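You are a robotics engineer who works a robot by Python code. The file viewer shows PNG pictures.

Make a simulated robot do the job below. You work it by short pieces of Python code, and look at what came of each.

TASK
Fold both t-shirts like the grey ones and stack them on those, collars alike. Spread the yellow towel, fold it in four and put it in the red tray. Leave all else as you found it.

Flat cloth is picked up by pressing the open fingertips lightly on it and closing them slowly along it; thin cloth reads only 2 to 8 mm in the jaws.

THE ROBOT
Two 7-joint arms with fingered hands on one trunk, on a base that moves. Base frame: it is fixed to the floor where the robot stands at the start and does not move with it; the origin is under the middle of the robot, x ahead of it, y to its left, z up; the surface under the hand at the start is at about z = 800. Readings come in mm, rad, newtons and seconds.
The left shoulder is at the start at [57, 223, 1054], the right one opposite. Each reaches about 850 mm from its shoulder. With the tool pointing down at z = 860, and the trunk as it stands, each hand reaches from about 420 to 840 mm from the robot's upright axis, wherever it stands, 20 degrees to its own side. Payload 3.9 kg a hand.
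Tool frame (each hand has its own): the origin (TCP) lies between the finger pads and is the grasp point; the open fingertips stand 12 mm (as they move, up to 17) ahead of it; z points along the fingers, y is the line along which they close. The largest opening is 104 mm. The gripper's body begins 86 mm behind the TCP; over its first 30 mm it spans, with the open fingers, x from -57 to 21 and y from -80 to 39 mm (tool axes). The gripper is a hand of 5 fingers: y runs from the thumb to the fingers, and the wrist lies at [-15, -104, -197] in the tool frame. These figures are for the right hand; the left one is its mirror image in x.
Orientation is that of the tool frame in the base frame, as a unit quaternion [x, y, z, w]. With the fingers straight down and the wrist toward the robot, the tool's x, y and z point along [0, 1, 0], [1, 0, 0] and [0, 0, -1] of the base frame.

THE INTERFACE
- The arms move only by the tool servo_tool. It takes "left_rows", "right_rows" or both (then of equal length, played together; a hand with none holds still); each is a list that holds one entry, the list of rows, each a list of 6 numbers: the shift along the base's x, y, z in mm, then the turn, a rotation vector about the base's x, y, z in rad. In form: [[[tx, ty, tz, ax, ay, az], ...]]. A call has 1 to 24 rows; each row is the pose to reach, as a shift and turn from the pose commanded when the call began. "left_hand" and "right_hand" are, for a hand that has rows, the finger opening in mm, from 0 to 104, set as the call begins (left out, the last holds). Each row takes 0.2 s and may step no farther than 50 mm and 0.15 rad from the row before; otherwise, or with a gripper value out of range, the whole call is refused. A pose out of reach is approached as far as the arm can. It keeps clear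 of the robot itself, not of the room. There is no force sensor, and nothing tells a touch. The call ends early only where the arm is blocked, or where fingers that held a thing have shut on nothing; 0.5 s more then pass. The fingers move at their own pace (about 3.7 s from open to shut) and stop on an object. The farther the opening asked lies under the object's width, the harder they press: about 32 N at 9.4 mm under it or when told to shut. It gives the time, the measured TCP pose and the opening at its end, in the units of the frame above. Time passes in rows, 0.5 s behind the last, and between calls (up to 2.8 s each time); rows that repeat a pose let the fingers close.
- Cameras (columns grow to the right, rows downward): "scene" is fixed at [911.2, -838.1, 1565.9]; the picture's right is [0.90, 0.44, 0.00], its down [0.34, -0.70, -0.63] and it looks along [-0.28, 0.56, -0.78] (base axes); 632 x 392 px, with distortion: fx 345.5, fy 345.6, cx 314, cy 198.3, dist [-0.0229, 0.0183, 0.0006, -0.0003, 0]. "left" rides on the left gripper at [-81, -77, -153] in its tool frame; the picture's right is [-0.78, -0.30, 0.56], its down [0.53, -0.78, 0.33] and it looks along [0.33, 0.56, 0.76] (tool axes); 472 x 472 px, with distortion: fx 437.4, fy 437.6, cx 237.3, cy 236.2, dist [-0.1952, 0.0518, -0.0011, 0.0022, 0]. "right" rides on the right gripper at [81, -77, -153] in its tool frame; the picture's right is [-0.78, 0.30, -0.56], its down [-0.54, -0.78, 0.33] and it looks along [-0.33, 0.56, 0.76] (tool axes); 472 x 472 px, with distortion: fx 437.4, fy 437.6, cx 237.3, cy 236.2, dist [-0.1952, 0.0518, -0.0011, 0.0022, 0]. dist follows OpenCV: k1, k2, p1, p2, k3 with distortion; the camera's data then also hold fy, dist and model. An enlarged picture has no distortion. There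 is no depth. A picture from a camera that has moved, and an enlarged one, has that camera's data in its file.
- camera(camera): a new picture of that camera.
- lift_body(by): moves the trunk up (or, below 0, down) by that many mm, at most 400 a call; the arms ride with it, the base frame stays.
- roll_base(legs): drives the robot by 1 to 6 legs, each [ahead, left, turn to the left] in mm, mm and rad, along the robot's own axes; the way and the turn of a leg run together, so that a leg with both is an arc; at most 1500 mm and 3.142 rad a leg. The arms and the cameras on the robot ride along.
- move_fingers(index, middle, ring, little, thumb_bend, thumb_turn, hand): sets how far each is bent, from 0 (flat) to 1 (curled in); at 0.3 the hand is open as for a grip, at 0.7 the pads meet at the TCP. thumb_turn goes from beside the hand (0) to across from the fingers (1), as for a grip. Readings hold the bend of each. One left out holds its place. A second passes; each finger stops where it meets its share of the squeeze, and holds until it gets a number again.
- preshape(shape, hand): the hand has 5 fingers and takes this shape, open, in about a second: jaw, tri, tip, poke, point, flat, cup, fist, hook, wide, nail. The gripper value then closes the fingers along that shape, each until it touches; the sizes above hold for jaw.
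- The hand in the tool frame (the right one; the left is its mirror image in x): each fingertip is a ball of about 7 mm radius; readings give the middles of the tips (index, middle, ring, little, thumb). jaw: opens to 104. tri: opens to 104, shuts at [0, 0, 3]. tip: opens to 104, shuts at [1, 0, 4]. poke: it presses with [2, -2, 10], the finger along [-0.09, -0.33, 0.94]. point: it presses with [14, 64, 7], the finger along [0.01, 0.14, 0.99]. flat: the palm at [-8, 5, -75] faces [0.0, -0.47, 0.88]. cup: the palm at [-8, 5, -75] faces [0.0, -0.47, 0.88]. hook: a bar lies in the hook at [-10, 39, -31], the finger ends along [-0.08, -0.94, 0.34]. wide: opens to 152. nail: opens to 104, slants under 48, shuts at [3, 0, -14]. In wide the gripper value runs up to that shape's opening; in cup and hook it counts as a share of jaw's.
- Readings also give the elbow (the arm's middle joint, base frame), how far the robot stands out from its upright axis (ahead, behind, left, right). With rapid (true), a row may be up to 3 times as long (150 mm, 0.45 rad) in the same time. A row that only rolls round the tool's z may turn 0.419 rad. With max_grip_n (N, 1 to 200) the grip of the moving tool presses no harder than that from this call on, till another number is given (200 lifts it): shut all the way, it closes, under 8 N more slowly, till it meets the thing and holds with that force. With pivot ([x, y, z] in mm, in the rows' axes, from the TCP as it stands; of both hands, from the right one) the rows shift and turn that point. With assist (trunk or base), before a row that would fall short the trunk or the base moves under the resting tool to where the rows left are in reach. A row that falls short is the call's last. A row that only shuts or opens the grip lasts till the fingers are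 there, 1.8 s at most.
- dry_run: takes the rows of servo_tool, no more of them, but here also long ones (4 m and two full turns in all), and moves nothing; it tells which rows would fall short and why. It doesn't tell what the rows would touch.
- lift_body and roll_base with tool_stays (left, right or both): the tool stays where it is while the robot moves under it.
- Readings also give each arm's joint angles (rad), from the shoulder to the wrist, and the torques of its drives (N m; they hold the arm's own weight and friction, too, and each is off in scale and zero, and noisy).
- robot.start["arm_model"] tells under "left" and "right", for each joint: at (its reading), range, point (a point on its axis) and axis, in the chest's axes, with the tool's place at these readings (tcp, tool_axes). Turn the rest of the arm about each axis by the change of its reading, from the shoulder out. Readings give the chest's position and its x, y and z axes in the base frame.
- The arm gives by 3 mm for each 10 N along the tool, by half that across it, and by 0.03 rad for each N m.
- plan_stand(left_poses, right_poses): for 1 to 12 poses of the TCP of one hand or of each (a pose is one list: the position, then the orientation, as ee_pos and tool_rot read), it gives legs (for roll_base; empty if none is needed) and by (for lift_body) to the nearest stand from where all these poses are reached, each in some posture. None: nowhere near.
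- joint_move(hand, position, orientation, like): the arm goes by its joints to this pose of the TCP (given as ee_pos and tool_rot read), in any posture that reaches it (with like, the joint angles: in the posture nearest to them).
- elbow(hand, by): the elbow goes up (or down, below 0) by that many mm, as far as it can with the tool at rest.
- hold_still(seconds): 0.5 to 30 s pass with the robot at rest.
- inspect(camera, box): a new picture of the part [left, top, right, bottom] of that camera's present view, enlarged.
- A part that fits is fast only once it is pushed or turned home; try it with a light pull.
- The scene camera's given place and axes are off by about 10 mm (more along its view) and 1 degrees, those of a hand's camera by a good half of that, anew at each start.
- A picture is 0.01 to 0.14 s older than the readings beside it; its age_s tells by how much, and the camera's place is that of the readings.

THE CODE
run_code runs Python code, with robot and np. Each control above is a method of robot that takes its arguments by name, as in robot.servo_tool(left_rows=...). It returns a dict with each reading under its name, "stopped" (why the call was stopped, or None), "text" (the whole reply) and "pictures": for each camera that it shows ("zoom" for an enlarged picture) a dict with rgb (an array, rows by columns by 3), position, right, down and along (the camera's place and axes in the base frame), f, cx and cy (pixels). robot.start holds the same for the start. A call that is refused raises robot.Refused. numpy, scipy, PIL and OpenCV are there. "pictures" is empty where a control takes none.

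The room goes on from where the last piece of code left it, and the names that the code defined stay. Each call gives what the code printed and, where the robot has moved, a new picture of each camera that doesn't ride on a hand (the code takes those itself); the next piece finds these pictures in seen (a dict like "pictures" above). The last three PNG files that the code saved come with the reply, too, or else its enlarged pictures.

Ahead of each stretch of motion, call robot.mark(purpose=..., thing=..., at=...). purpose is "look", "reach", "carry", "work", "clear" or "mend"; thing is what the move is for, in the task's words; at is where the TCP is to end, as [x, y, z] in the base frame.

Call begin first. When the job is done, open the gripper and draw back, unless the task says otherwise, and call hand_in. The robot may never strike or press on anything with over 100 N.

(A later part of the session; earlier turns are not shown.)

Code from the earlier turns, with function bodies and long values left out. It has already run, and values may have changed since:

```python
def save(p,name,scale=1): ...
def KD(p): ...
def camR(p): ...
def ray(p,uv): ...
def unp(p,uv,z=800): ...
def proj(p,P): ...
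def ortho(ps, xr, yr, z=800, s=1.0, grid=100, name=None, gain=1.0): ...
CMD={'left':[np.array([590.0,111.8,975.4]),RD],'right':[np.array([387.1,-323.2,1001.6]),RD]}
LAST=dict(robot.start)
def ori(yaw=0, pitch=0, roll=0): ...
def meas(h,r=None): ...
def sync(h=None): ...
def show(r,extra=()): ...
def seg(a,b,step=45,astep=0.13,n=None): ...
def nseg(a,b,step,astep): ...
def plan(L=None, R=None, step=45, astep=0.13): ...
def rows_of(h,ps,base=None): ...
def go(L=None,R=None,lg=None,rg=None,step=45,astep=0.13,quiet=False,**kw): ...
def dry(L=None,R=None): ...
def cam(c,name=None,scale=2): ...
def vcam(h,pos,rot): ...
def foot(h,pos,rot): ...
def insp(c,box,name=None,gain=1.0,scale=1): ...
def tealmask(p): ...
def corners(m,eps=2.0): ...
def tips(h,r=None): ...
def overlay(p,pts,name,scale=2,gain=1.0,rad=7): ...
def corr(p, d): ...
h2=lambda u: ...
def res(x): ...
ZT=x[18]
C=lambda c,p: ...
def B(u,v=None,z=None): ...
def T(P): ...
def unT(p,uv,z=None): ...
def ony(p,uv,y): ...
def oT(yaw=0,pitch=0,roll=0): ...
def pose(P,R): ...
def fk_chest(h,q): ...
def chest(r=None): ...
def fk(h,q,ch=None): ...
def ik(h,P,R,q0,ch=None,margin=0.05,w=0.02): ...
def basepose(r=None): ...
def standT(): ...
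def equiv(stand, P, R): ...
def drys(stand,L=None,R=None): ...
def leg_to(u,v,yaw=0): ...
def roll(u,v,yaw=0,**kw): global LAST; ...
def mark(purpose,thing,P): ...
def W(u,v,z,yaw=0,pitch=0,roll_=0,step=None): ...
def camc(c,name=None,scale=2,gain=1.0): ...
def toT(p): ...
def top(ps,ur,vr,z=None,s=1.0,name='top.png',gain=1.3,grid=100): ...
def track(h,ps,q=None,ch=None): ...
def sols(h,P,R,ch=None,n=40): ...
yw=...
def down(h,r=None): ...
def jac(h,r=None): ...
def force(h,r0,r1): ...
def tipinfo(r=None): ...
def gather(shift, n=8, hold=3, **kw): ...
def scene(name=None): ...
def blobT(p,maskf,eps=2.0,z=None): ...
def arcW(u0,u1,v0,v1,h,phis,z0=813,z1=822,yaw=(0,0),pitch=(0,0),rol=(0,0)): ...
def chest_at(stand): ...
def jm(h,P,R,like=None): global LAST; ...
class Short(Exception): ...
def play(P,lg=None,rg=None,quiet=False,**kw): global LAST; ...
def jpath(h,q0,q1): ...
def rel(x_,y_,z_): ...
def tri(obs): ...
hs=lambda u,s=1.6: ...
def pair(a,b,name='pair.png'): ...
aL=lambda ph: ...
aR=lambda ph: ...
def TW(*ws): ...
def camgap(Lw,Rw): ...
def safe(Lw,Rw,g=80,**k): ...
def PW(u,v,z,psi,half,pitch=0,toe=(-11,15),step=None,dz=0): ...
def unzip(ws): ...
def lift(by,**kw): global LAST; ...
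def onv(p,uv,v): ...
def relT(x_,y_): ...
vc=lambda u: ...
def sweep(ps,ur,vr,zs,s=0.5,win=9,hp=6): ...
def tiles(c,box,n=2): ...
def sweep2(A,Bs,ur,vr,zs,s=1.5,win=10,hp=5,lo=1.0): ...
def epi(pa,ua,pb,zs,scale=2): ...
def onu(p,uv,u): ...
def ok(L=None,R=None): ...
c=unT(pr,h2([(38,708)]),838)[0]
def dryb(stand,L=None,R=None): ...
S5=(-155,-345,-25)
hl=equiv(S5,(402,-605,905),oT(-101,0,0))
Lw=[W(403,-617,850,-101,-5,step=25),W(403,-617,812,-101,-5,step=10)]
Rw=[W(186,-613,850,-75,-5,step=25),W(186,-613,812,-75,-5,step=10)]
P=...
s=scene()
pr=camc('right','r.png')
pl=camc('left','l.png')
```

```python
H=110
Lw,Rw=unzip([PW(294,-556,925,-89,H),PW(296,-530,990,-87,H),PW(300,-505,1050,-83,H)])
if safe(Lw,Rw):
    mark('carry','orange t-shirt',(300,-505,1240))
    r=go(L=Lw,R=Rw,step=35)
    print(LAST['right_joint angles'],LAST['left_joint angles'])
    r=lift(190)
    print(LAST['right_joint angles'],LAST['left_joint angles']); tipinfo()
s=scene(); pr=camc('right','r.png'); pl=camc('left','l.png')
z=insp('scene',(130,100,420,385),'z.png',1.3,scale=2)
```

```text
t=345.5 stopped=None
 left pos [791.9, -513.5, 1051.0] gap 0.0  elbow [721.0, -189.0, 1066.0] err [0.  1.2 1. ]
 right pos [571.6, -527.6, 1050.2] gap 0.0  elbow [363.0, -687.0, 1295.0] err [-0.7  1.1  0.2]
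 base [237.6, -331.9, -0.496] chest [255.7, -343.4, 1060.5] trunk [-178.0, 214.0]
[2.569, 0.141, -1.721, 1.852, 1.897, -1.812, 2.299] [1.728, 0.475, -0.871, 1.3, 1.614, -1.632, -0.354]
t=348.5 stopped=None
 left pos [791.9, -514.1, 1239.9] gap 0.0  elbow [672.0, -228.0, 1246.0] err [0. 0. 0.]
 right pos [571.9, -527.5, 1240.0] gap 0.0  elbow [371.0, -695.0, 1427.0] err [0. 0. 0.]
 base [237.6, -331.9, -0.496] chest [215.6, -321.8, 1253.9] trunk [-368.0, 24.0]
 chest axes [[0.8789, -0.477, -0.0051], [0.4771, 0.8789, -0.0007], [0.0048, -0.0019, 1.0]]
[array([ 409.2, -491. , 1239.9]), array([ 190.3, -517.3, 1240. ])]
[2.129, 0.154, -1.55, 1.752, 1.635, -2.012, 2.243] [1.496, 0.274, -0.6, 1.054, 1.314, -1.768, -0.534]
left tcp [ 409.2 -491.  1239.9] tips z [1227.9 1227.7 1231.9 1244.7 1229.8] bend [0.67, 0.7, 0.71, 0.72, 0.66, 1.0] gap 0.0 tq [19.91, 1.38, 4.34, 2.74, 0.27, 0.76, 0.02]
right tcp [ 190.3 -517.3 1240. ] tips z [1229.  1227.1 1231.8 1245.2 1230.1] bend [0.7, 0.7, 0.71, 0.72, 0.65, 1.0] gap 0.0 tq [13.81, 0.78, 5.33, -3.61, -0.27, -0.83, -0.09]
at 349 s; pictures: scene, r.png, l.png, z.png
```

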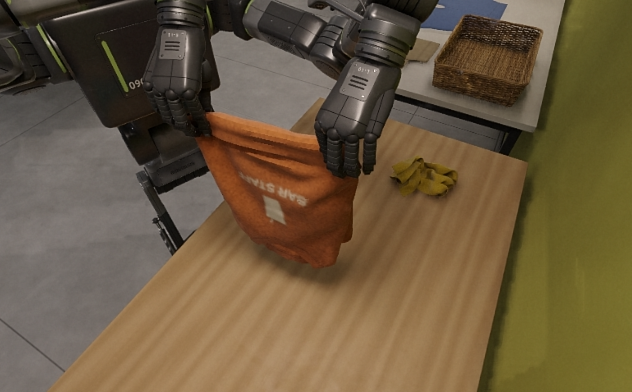

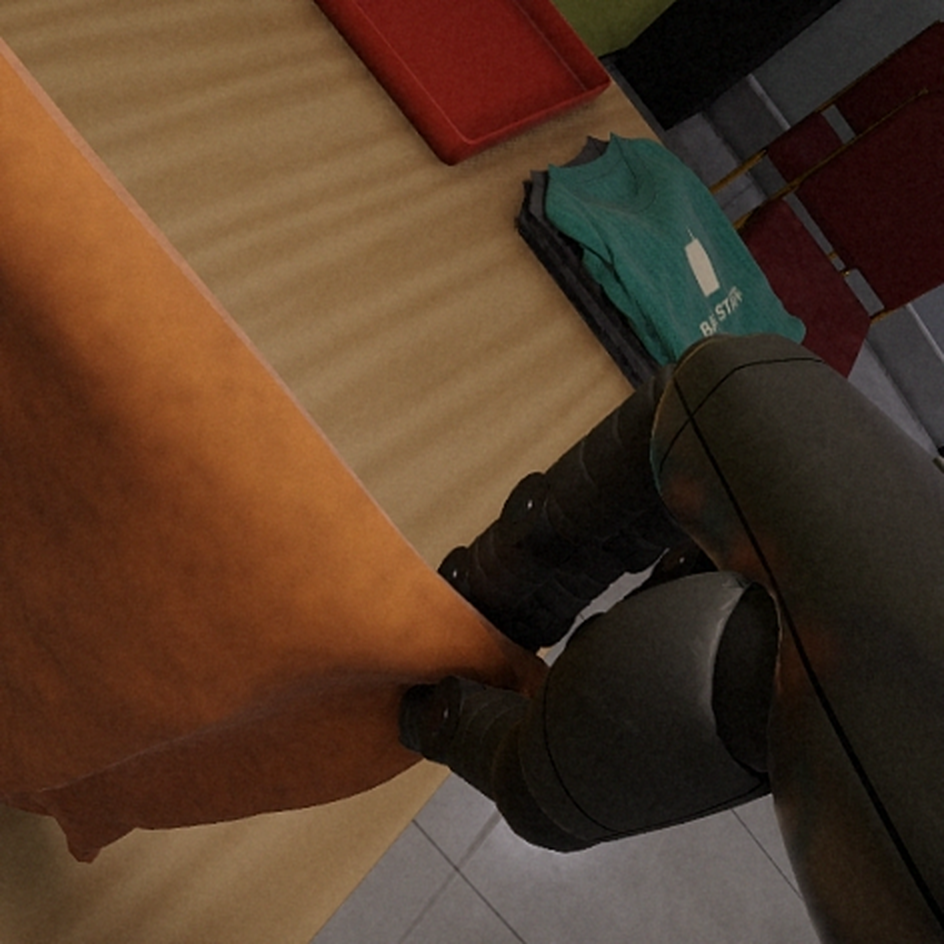

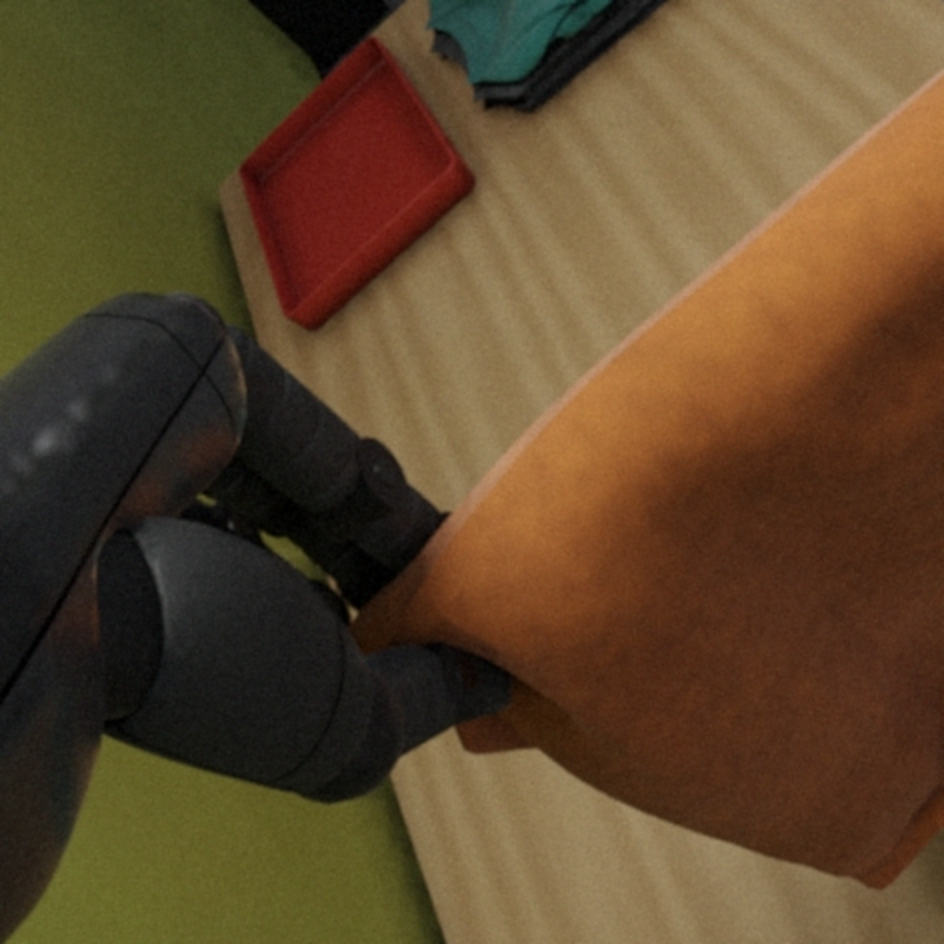

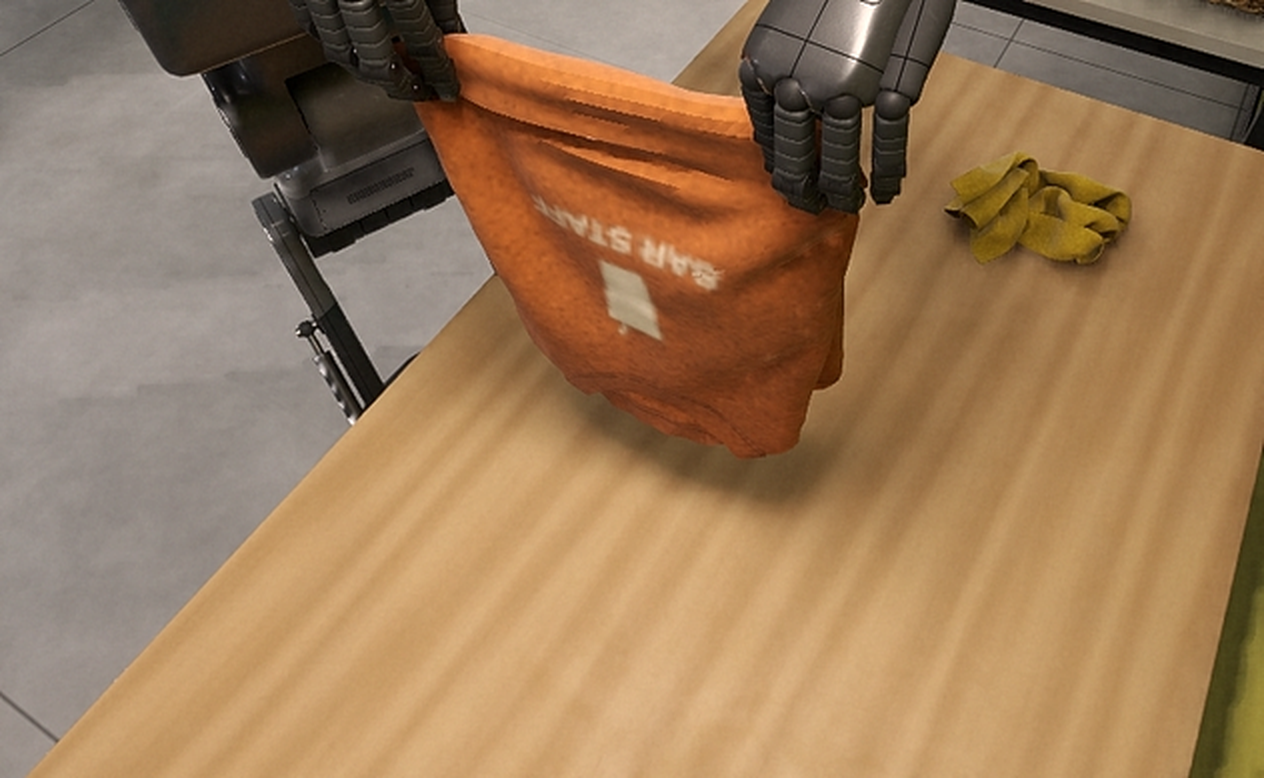

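```python
zc=C('scene',z)
a=np.array([409.2,-491.]); b=np.array([190.3,-517.3]); n=np.array([(a-b)[1],-(a-b)[0]]); n/=np.linalg.norm(n)
def onplane(p,uv,off=0):
    A=unT(p,uv,800); Bq=unT(p,uv,1200)
    A=np.array([A[0],A[1],800.]);Bq=np.array([Bq[0],Bq[1],1200.])
    t=(off-np.dot(A[:2]-a,n))/np.dot(Bq[:2]-A[:2],n); return (A+t*(Bq-A)).round(0)
print(n)
for uv in [(745,457),(797,445),(585,392),(830,388),(640,415)]:
    print(uv,[onplane(zc,(uv[0]/2,uv[1]/2),o) for o in(-15,0,15)])
st,yw=standT()
c=relT(720,0); print(c,yw)
Lw,Rw=unzip([PW(350,-530,1240,-68,H),PW(430,-590,1240,-45,H),PW(c[0],c[1],1240,yw+1,H)])
print(safe(Lw,Rw))
```

```text
[ 0.12 -0.99]
Traceback (most recent call last):
  File "code114", line 9, in <module>
    print(uv,[onplane(zc,(uv[0]/2,uv[1]/2),o) for o in(-15,0,15)])
              ~~~~~~~^^^^^^^^^^^^^^^^^^^^^^^^
  File "code114", line 5, in onplane
    A=np.array([A[0],A[1],800.]);Bq=np.array([Bq[0],Bq[1],1200.])
                     ~^^^
IndexError: index 1 is out of bounds for axis 0 with size 1
at 349 s; pictures: none, as the robot has not moved
```

```python
def onplane(p,uv,a,n,off=0):
    A=np.ravel(unT(p,uv,800)); Bq=np.ravel(unT(p,uv,1200))
    A=np.array([A[0],A[1],800.]);Bq=np.array([Bq[0],Bq[1],1200.])
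    t=(off-np.dot(A[:2]-a,n))/np.dot(Bq[:2]-A[:2],n); return (A+t*(Bq-A)).round(0)
for uv in [(745,457),(797,445),(585,392),(830,388),(640,415)]:
    print(uv,[onplane(zc,(uv[0]/2,uv[1]/2),a,n,o) for o in(-15,0,15)])
st,yw=standT()
c=relT(720,0); print(c,yw)
Lw,Rw=unzip([PW(350,-530,1240,-68,H),PW(430,-590,1240,-45,H),PW(c[0],c[1],1240,yw+1,H)])
print(safe(Lw,Rw))
```

```text
(745, 457) [array([ 366., -481.,  893.]), array([ 373., -495.,  923.]), array([ 381., -509.,  953.])]
(797, 445) [array([ 408., -476.,  941.]), array([ 414., -490.,  969.]), array([ 420., -505.,  997.])]
(585, 392) [array([ 222., -498.,  906.]), array([ 236., -512.,  936.]), array([ 251., -525.,  965.])]
(830, 388) [array([ 428., -474., 1033.]), array([ 433., -488., 1056.]), array([ 438., -503., 1080.])]
(640, 415) [array([ 272., -492.,  900.]), array([ 284., -506.,  930.]), array([ 296., -520.,  960.])]
(np.float64(497.3693653194759), np.float64(-646.5821511311209)) -25.07
left hand would fall short: row 3 (row 3: the arm is stretched; short by 6.0 mm and 0.035 rad; no clear posture reaches the last pose from here; it does with the base 100.0 mm ahead and 0.0 to the left; it does with the tool turned by [-0.157, -0.209, 0.0] rad about the base axes; with assist the robot looks for a place from which the rows are in reach) | right hand would fall short: row 3 (row 3: the arm is stretched; short by 12.0 mm and 0.035 rad; no clear posture reaches the last pose from here; it does with the base 100.0 mm ahead and 0.0 to the left; it does with the tool turned by [0.279, -0.436, 0.0] rad about the base axes; with assist the robot looks for a place from which the rows
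False
at 349 s; pictures: scene
```

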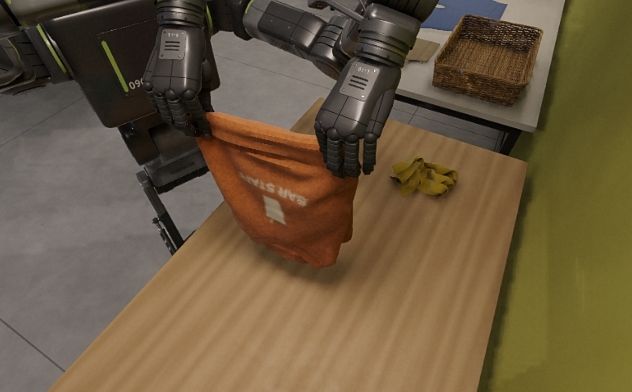

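```python
c=relT(690,0)
Lw,Rw=unzip([PW(345,-528,1240,-68,H,3),PW(415,-580,1240,-45,H,8),PW(c[0],c[1],1240,yw+1,H,14)])
print(safe(Lw,Rw))
S6=(-350,-1329,0)
lay=[(340,1240,14),(385,1205,22),(388,1178,22),(358,1153,16),(300,1108,8),(200,1016,0),(135,952,-4),(98,915,-6),(72,897,-8),(70,884,35)]
La,Ra=unzip([PW(u,vc(u),z,1,H,p) for u,z,p in lay])
print(dryb(S6,La[:5],Ra[:5])); print(dryb(S6,La[4:],Ra[4:]))
```

```text
True
OK
OK
at 349 s; pictures: scene
```

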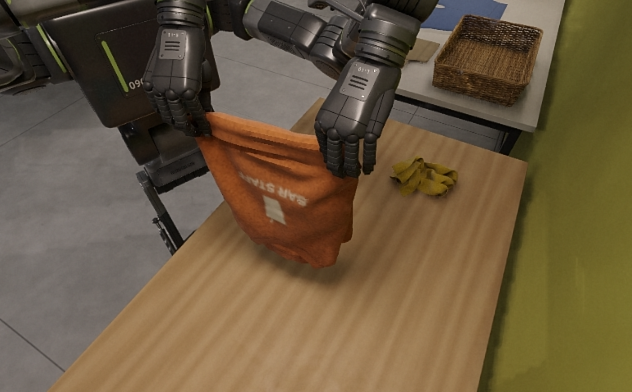

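```python
mark('carry','orange t-shirt',(340,-1327,1240))
r=go(L=Lw,R=Rw,step=35,astep=0.1)
print(LAST['right_joint angles'],LAST['left_joint angles'])
s=scene(); z=insp('scene',(250,100,632,392),'z.png',1.3,scale=2)
roll(*S6)
tipinfo()
pr=camc('right','r.png'); pl=camc('left','l.png')
```

```text
t=352.9 stopped=None
 left pos [896.4, -562.0, 1240.2] gap 0.0  elbow [668.0, -238.0, 1232.0] err [1.3 0.6 0.2]
 right pos [794.7, -758.2, 1239.7] gap 0.0  elbow [348.0, -774.0, 1346.0] err [ 0.9 -0.3 -0.3]
 base [237.6, -331.9, -0.496] chest [216.0, -323.0, 1253.6] trunk [-368.0, 24.0]
[1.878, 0.405, -1.618, 1.075, 1.396, -0.953, 0.49] [1.457, 0.246, -0.721, 1.131, 0.66, -1.401, 0.37]
t=359.6 stopped=None
 left pos [680.5, -1224.1, 1240.0] gap 0.0  elbow [336.0, -1029.0, 1232.0] err [0. 0. 0.]
 right pos [671.7, -1444.9, 1240.1] gap 0.0  elbow [274.0, -1650.0, 1346.0] err [0. 0. 0.]
 base [-12.4, -1297.4, -0.059] chest [-36.9, -1297.2, 1253.6] trunk [-368.0, 24.0]
stand (array([ -348., -1320.]), np.float64(-0.03))
left tcp [  339.5 -1206.3  1240. ] tips z [1229.8 1228.1 1232.5 1244.9 1226.9] bend [0.67, 0.7, 0.72, 0.72, 0.66, 1.0] gap 0.0 tq [20.24, 0.43, 4.99, 3.41, -0.53, 0.94, 0.03]
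right tcp [  343.6 -1427.3  1240.1] tips z [1229.8 1228.1 1233.4 1245.2 1227. ] bend [0.66, 0.71, 0.72, 0.72, 0.66, 0.98] gap 0.0 tq [19.32, -0.43, 5.66, -2.03, -0.48, 0.67, -0.01]
at 360 s; pictures: scene, z.png, r.png, l.png
```

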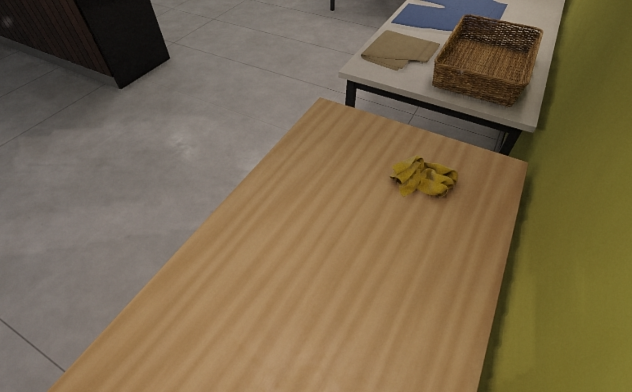

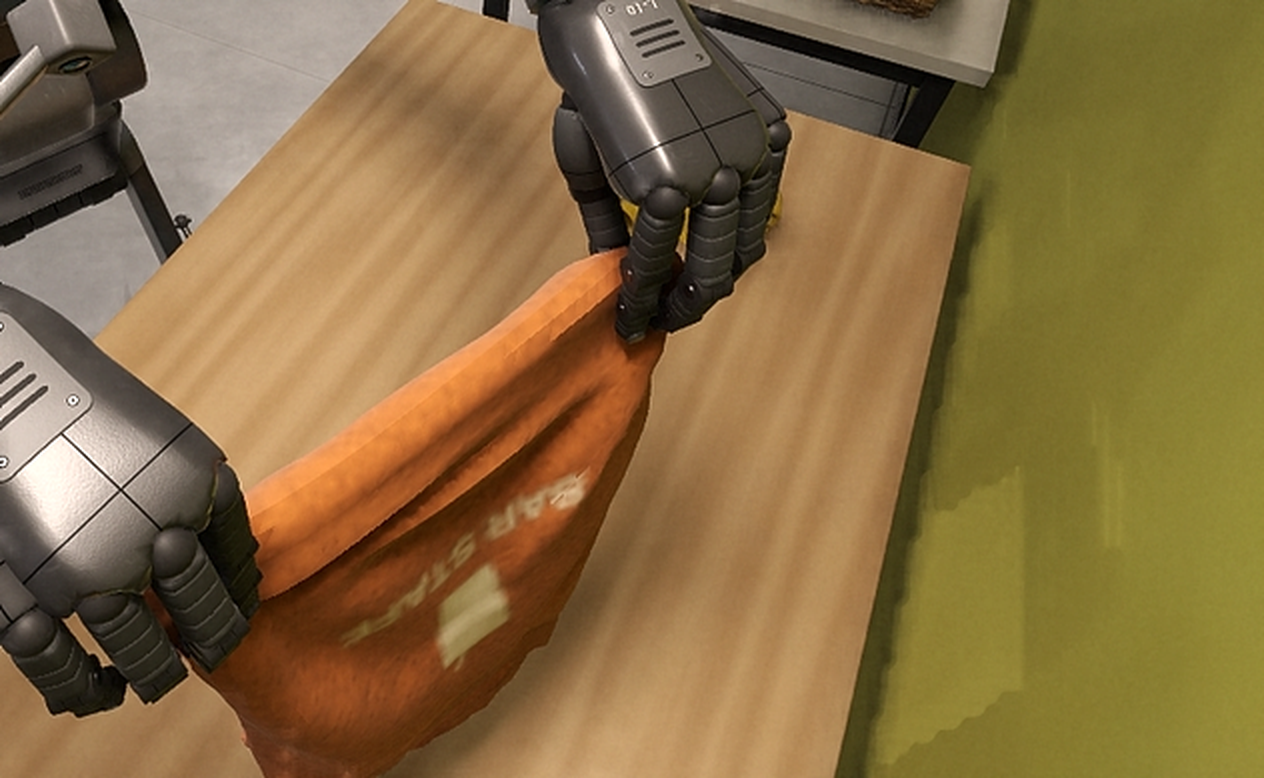

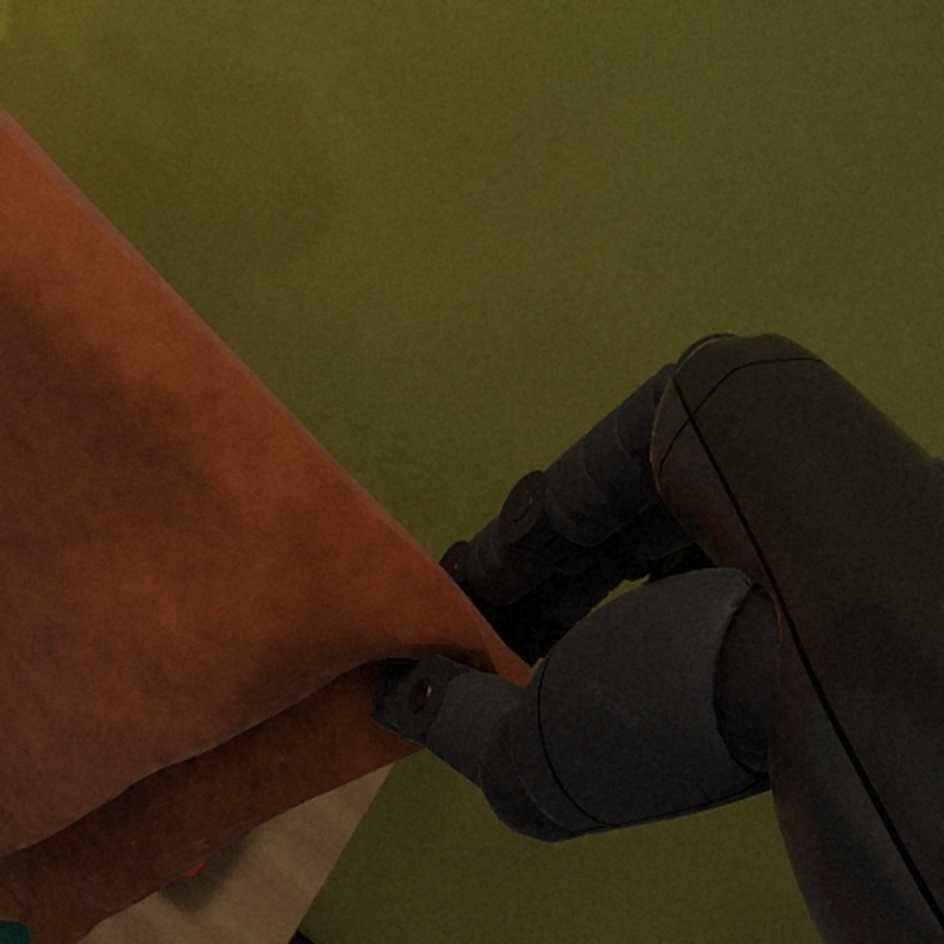

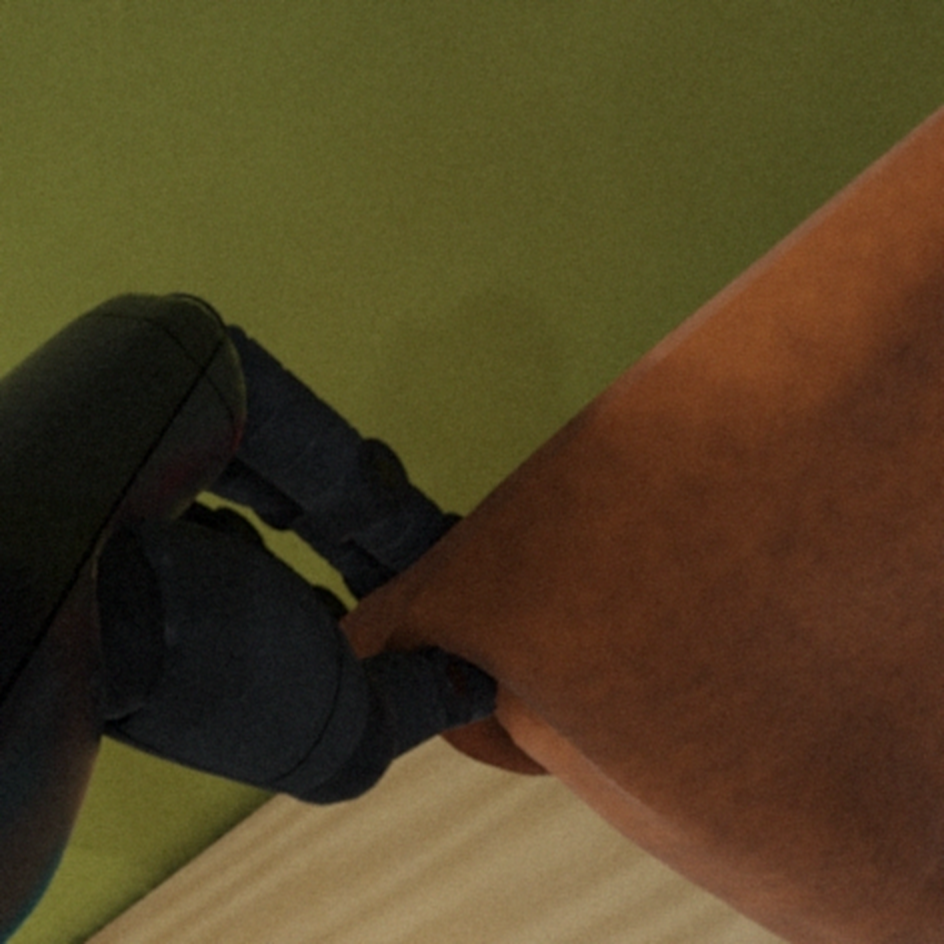

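```python
Lw,Rw=La[1:7],Ra[1:7]
if safe(Lw,Rw):
    mark('carry','orange t-shirt onto the stack',(135,vc(135),952))
    r=go(L=Lw,R=Rw,step=24)
    print(LAST['right_joint angles'],LAST['left_joint angles'])
pr=camc('right','r.png',gain=1.3); pl=camc('left','l.png',gain=1.3)
top([pr,pl],(-50,750),(-1600,-1050),s=1.3,grid=50,z=860,gain=1.6)
```

```text
t=365.1 stopped=None
 left pos [472.6, -1227.2, 951.9] gap 0.0  elbow [237.0, -951.0, 1050.0] err [-1.  -1.2 -0.1]
 right pos [464.1, -1446.8, 952.1] gap 0.0  elbow [236.0, -1735.0, 1242.0] err [-0.5 -1.   0.1]
 base [-12.4, -1297.5, -0.059] chest [-38.6, -1298.2, 1252.9] trunk [-368.0, 24.0]
[1.55, 0.705, -1.85, 1.878, 0.922, -0.99, 1.143] [0.775, 0.482, -0.855, 1.883, 0.531, -1.566, 0.749]
at 365 s; pictures: scene, r.png, l.png, top.png
```

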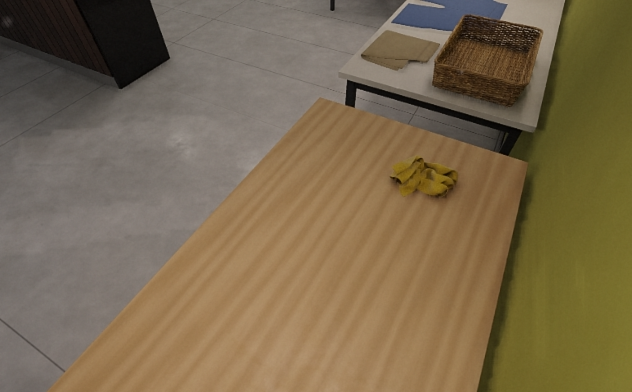

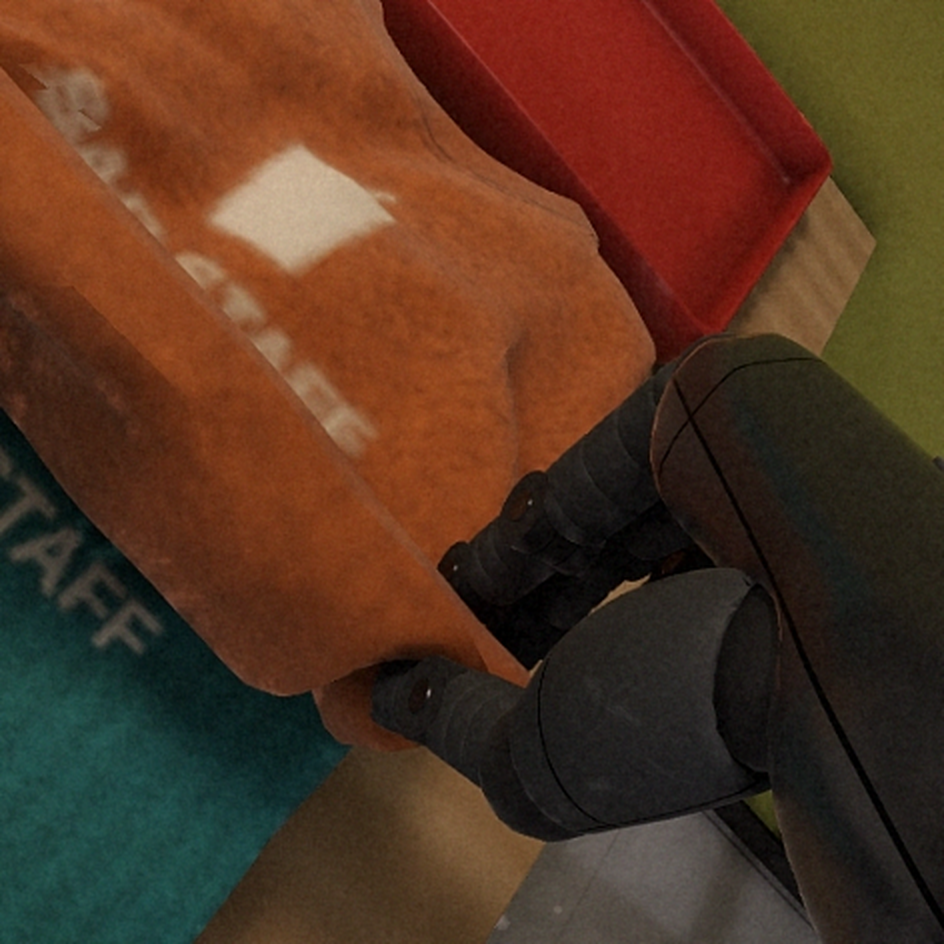

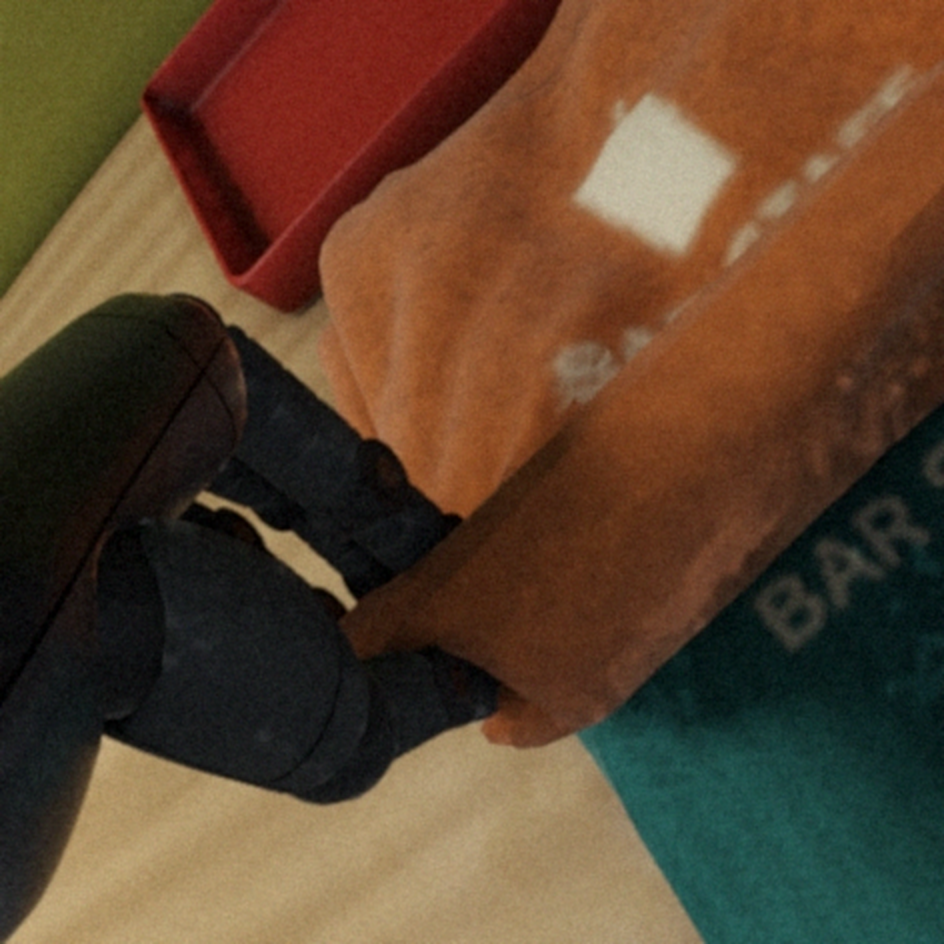

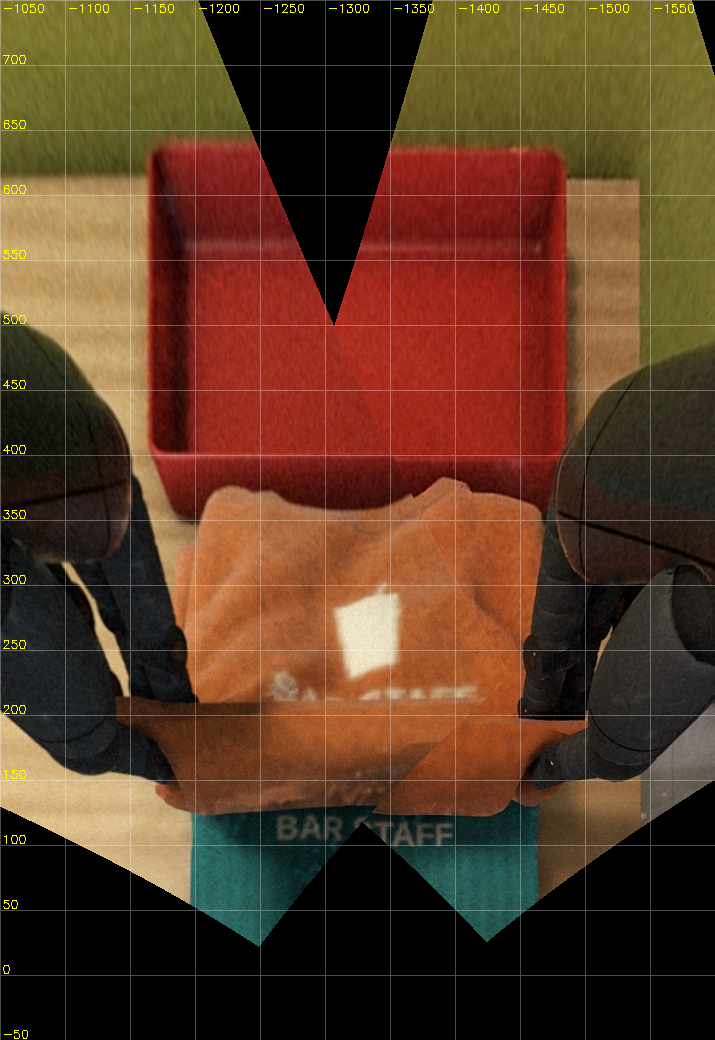

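```python
for nm,a_,b_ in [('tip',(387,198),(619,106)),('c tl',(301,146),(577,202)),('c tr',(394,216),(652,95)),('c bl',(212,222),(686,252)),('c br',(292,272),(735,160))]:
    print(nm,tri([(pr,h2(a_)),(pl,h2(b_))]))
for z_ in(860,875,890):
    print(z_,unT(pr,h2((575,203)),z_).round(),unT(pr,h2((655,350)),z_).round(),unT(pl,h2((330,230)),z_).round(),unT(pl,h2((390,175)),z_).round())
zz=insp('right',(180,20,340,180),'z.png',1.6,scale=2)
```

```text
tip (array([  277.3, -1341. ,   879.2]), [1.6, 1.6])
c tl (array([  265.7, -1306.8,   873.5]), [0.1, 0.1])
c tr (array([  265. , -1349.2,   886.7]), [0.0, 0.0])
c bl (array([  204.3, -1317.5,   890.5]), [0.8, 0.8])
c br (array([  209.5, -1345.6,   898.4]), [1.5, 1.5])
860 [[  382. -1389.   860.]] [[  359. -1464.   860.]] [[  375. -1223.   860.]] [[  370. -1260.   860.]]
875 [[  362. -1389.   875.]] [[  341. -1459.   875.]] [[  355. -1227.   875.]] [[  351. -1262.   875.]]
890 [[  343. -1388.   890.]] [[  323. -1454.   890.]] [[  335. -1231.   890.]] [[  331. -1264.   890.]]
at 365 s; pictures: z.png
```

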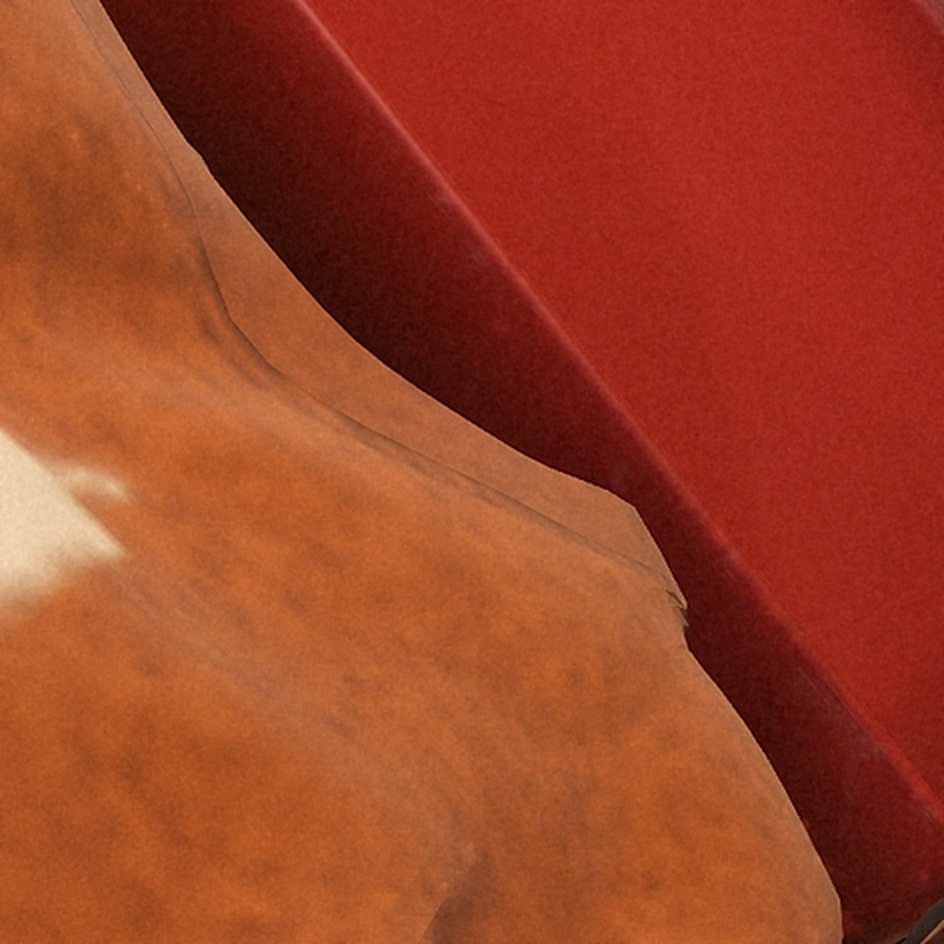

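```python
print([onplane(zc,(622/2,330/2),a,n,o) for o in(0,8,15)])
Lw,Rw=unzip([PW(u,vc(u),z_,1,H,p) for u,z_,p in [(112,966,-4),(88,970,-4)]])
if safe(Lw,Rw):
    mark('carry','orange t-shirt onto the stack',(88,vc(88),970))
    r=go(L=Lw,R=Rw,step=10,quiet=True)
pr=camc('right','r.png',gain=1.3); pl=camc('left','l.png',gain=1.3)
top([pr,pl],(-50,750),(-1600,-1050),s=1.3,grid=50,z=870,gain=1.6)
```

```text
[array([ 282., -506., 1043.]), array([ 288., -514., 1056.]), array([ 294., -520., 1068.])]
at 367 s; pictures: scene, r.png, l.png, top.png
```

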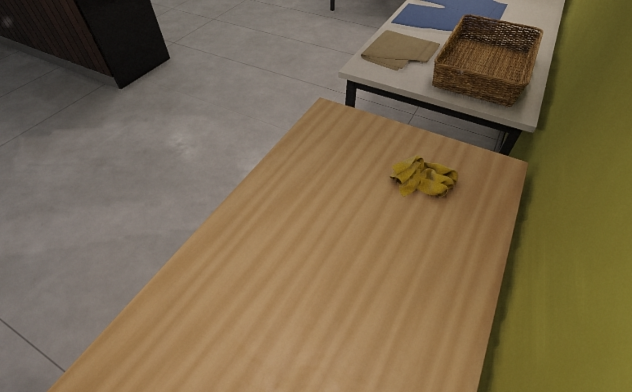

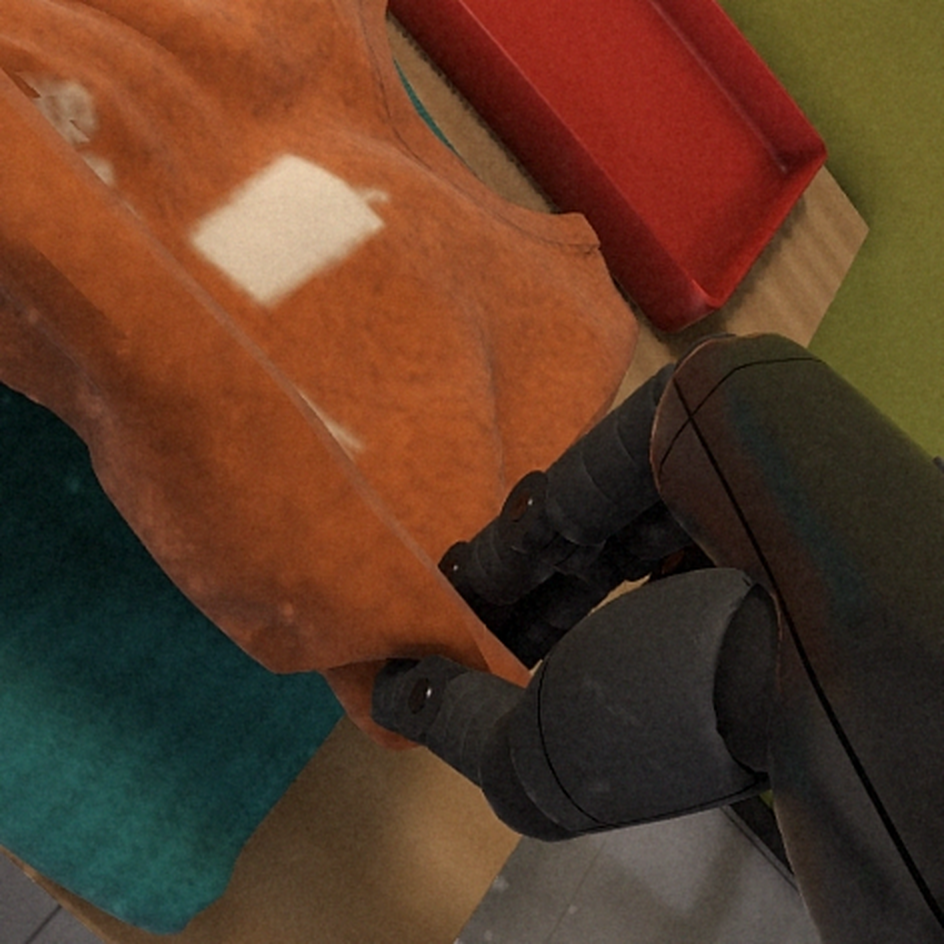

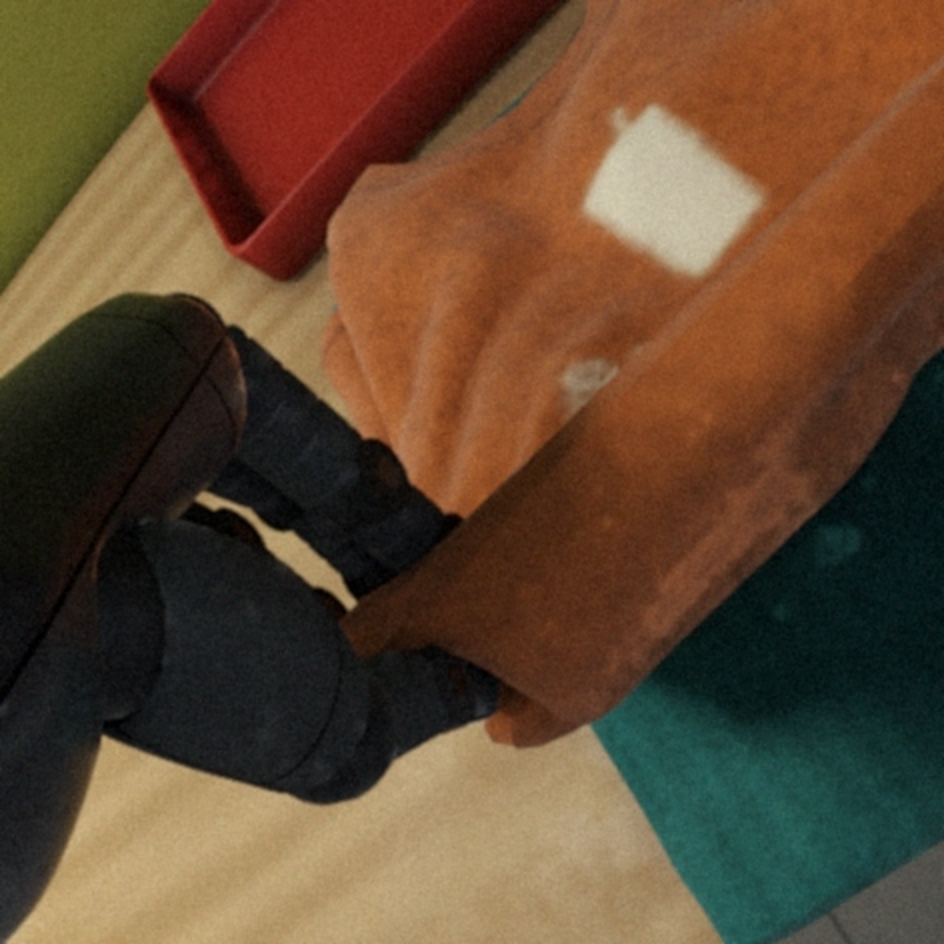

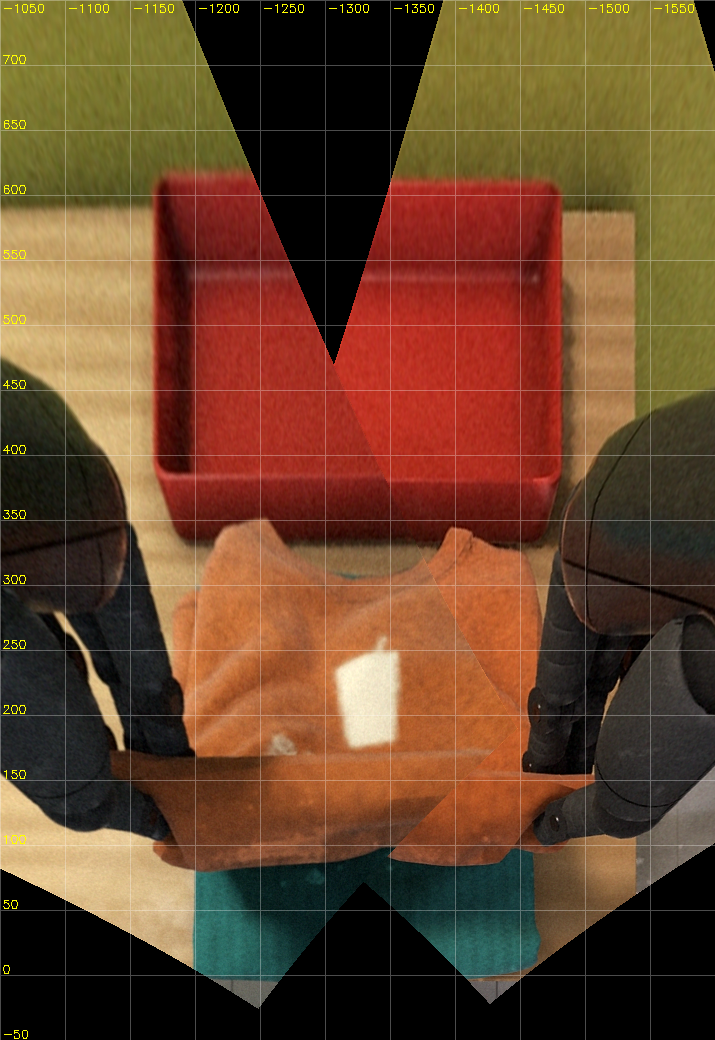

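```python
z1=insp('right',(160,0,330,170),'z.png',1.7,scale=2)
z2=insp('left',(150,0,320,170),'z2.png',1.5,scale=2)
for nm,a_,b_ in [('tip',(380,195),(619,116)),('c tl',(288,154),(584,211)),('c tr',(385,226),(652,103))]:
    print(nm,tri([(pr,h2(a_)),(pl,h2(b_))]))
```

```text
tip (array([  231.3, -1339.5,   893.9]), [0.9, 0.9])
c tl (array([  215.3, -1307. ,   888.6]), [0.7, 0.7])
c tr (array([  222.5, -1349.9,   895.4]), [1.4, 1.4])
at 367 s; pictures: z.png, z2.png
```

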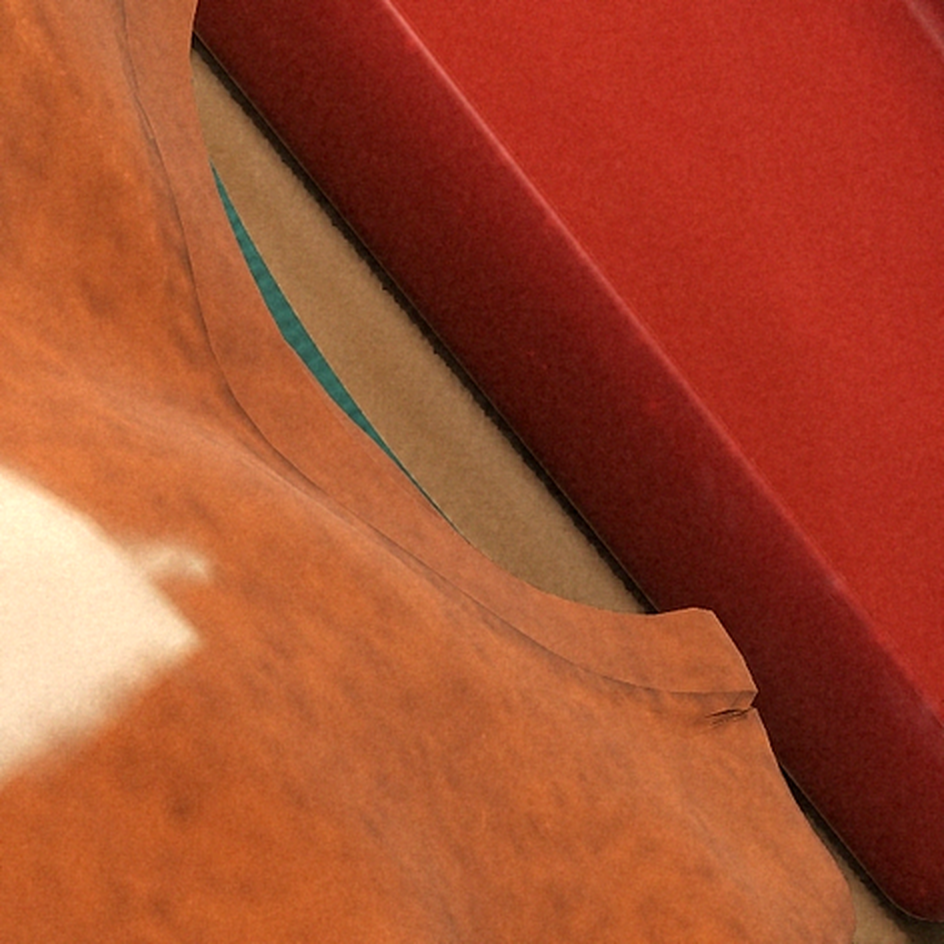

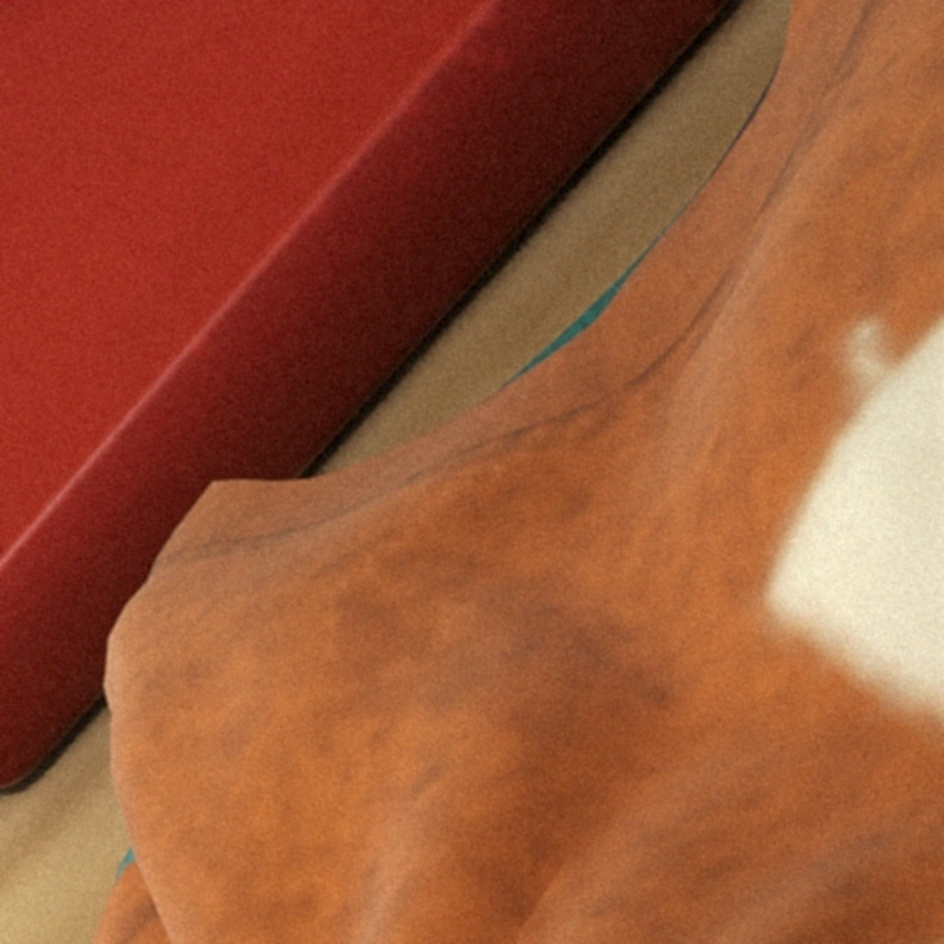

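```python
Lw,Rw=unzip([PW(u,vc(u),z_,1,H+1,p) for u,z_,p in [(76,940,-4),(64,912,-3),(59,897,8),(56,886,35)]])
if safe(Lw,Rw):
    mark('carry','orange t-shirt onto the stack',(56,vc(56),886))
    r=go(L=Lw,R=Rw,step=16,astep=0.12,quiet=True); tipinfo()
print(LAST['right_joint angles'],LAST['left_joint angles'])
pr=camc('right','r.png',gain=1.3); pl=camc('left','l.png',gain=1.3)
```

```text
left tcp [   53.7 -1221.8   886.9] tips z [879.1 878.1 879.6 890.8 870.3] bend [0.67, 0.69, 0.72, 0.72, 0.66, 1.0] gap 0.0 tq [6.33, 4.54, 4.02, 4.53, -1.02, 0.25, -0.06]
right tcp [   57.7 -1443.4   885.9] tips z [878.1 875.5 879.1 888.9 869.4] bend [0.65, 0.71, 0.72, 0.72, 0.66, 0.98] gap 0.0 tq [9.58, 2.3, 4.19, 2.77, -0.74, -0.7, -0.09]
[0.974, 0.873, -1.939, 2.138, -0.658, -1.157, 1.888] [0.173, 0.686, -1.018, 2.142, -0.667, -0.986, 1.299]
at 371 s; pictures: scene, r.png, l.png
```

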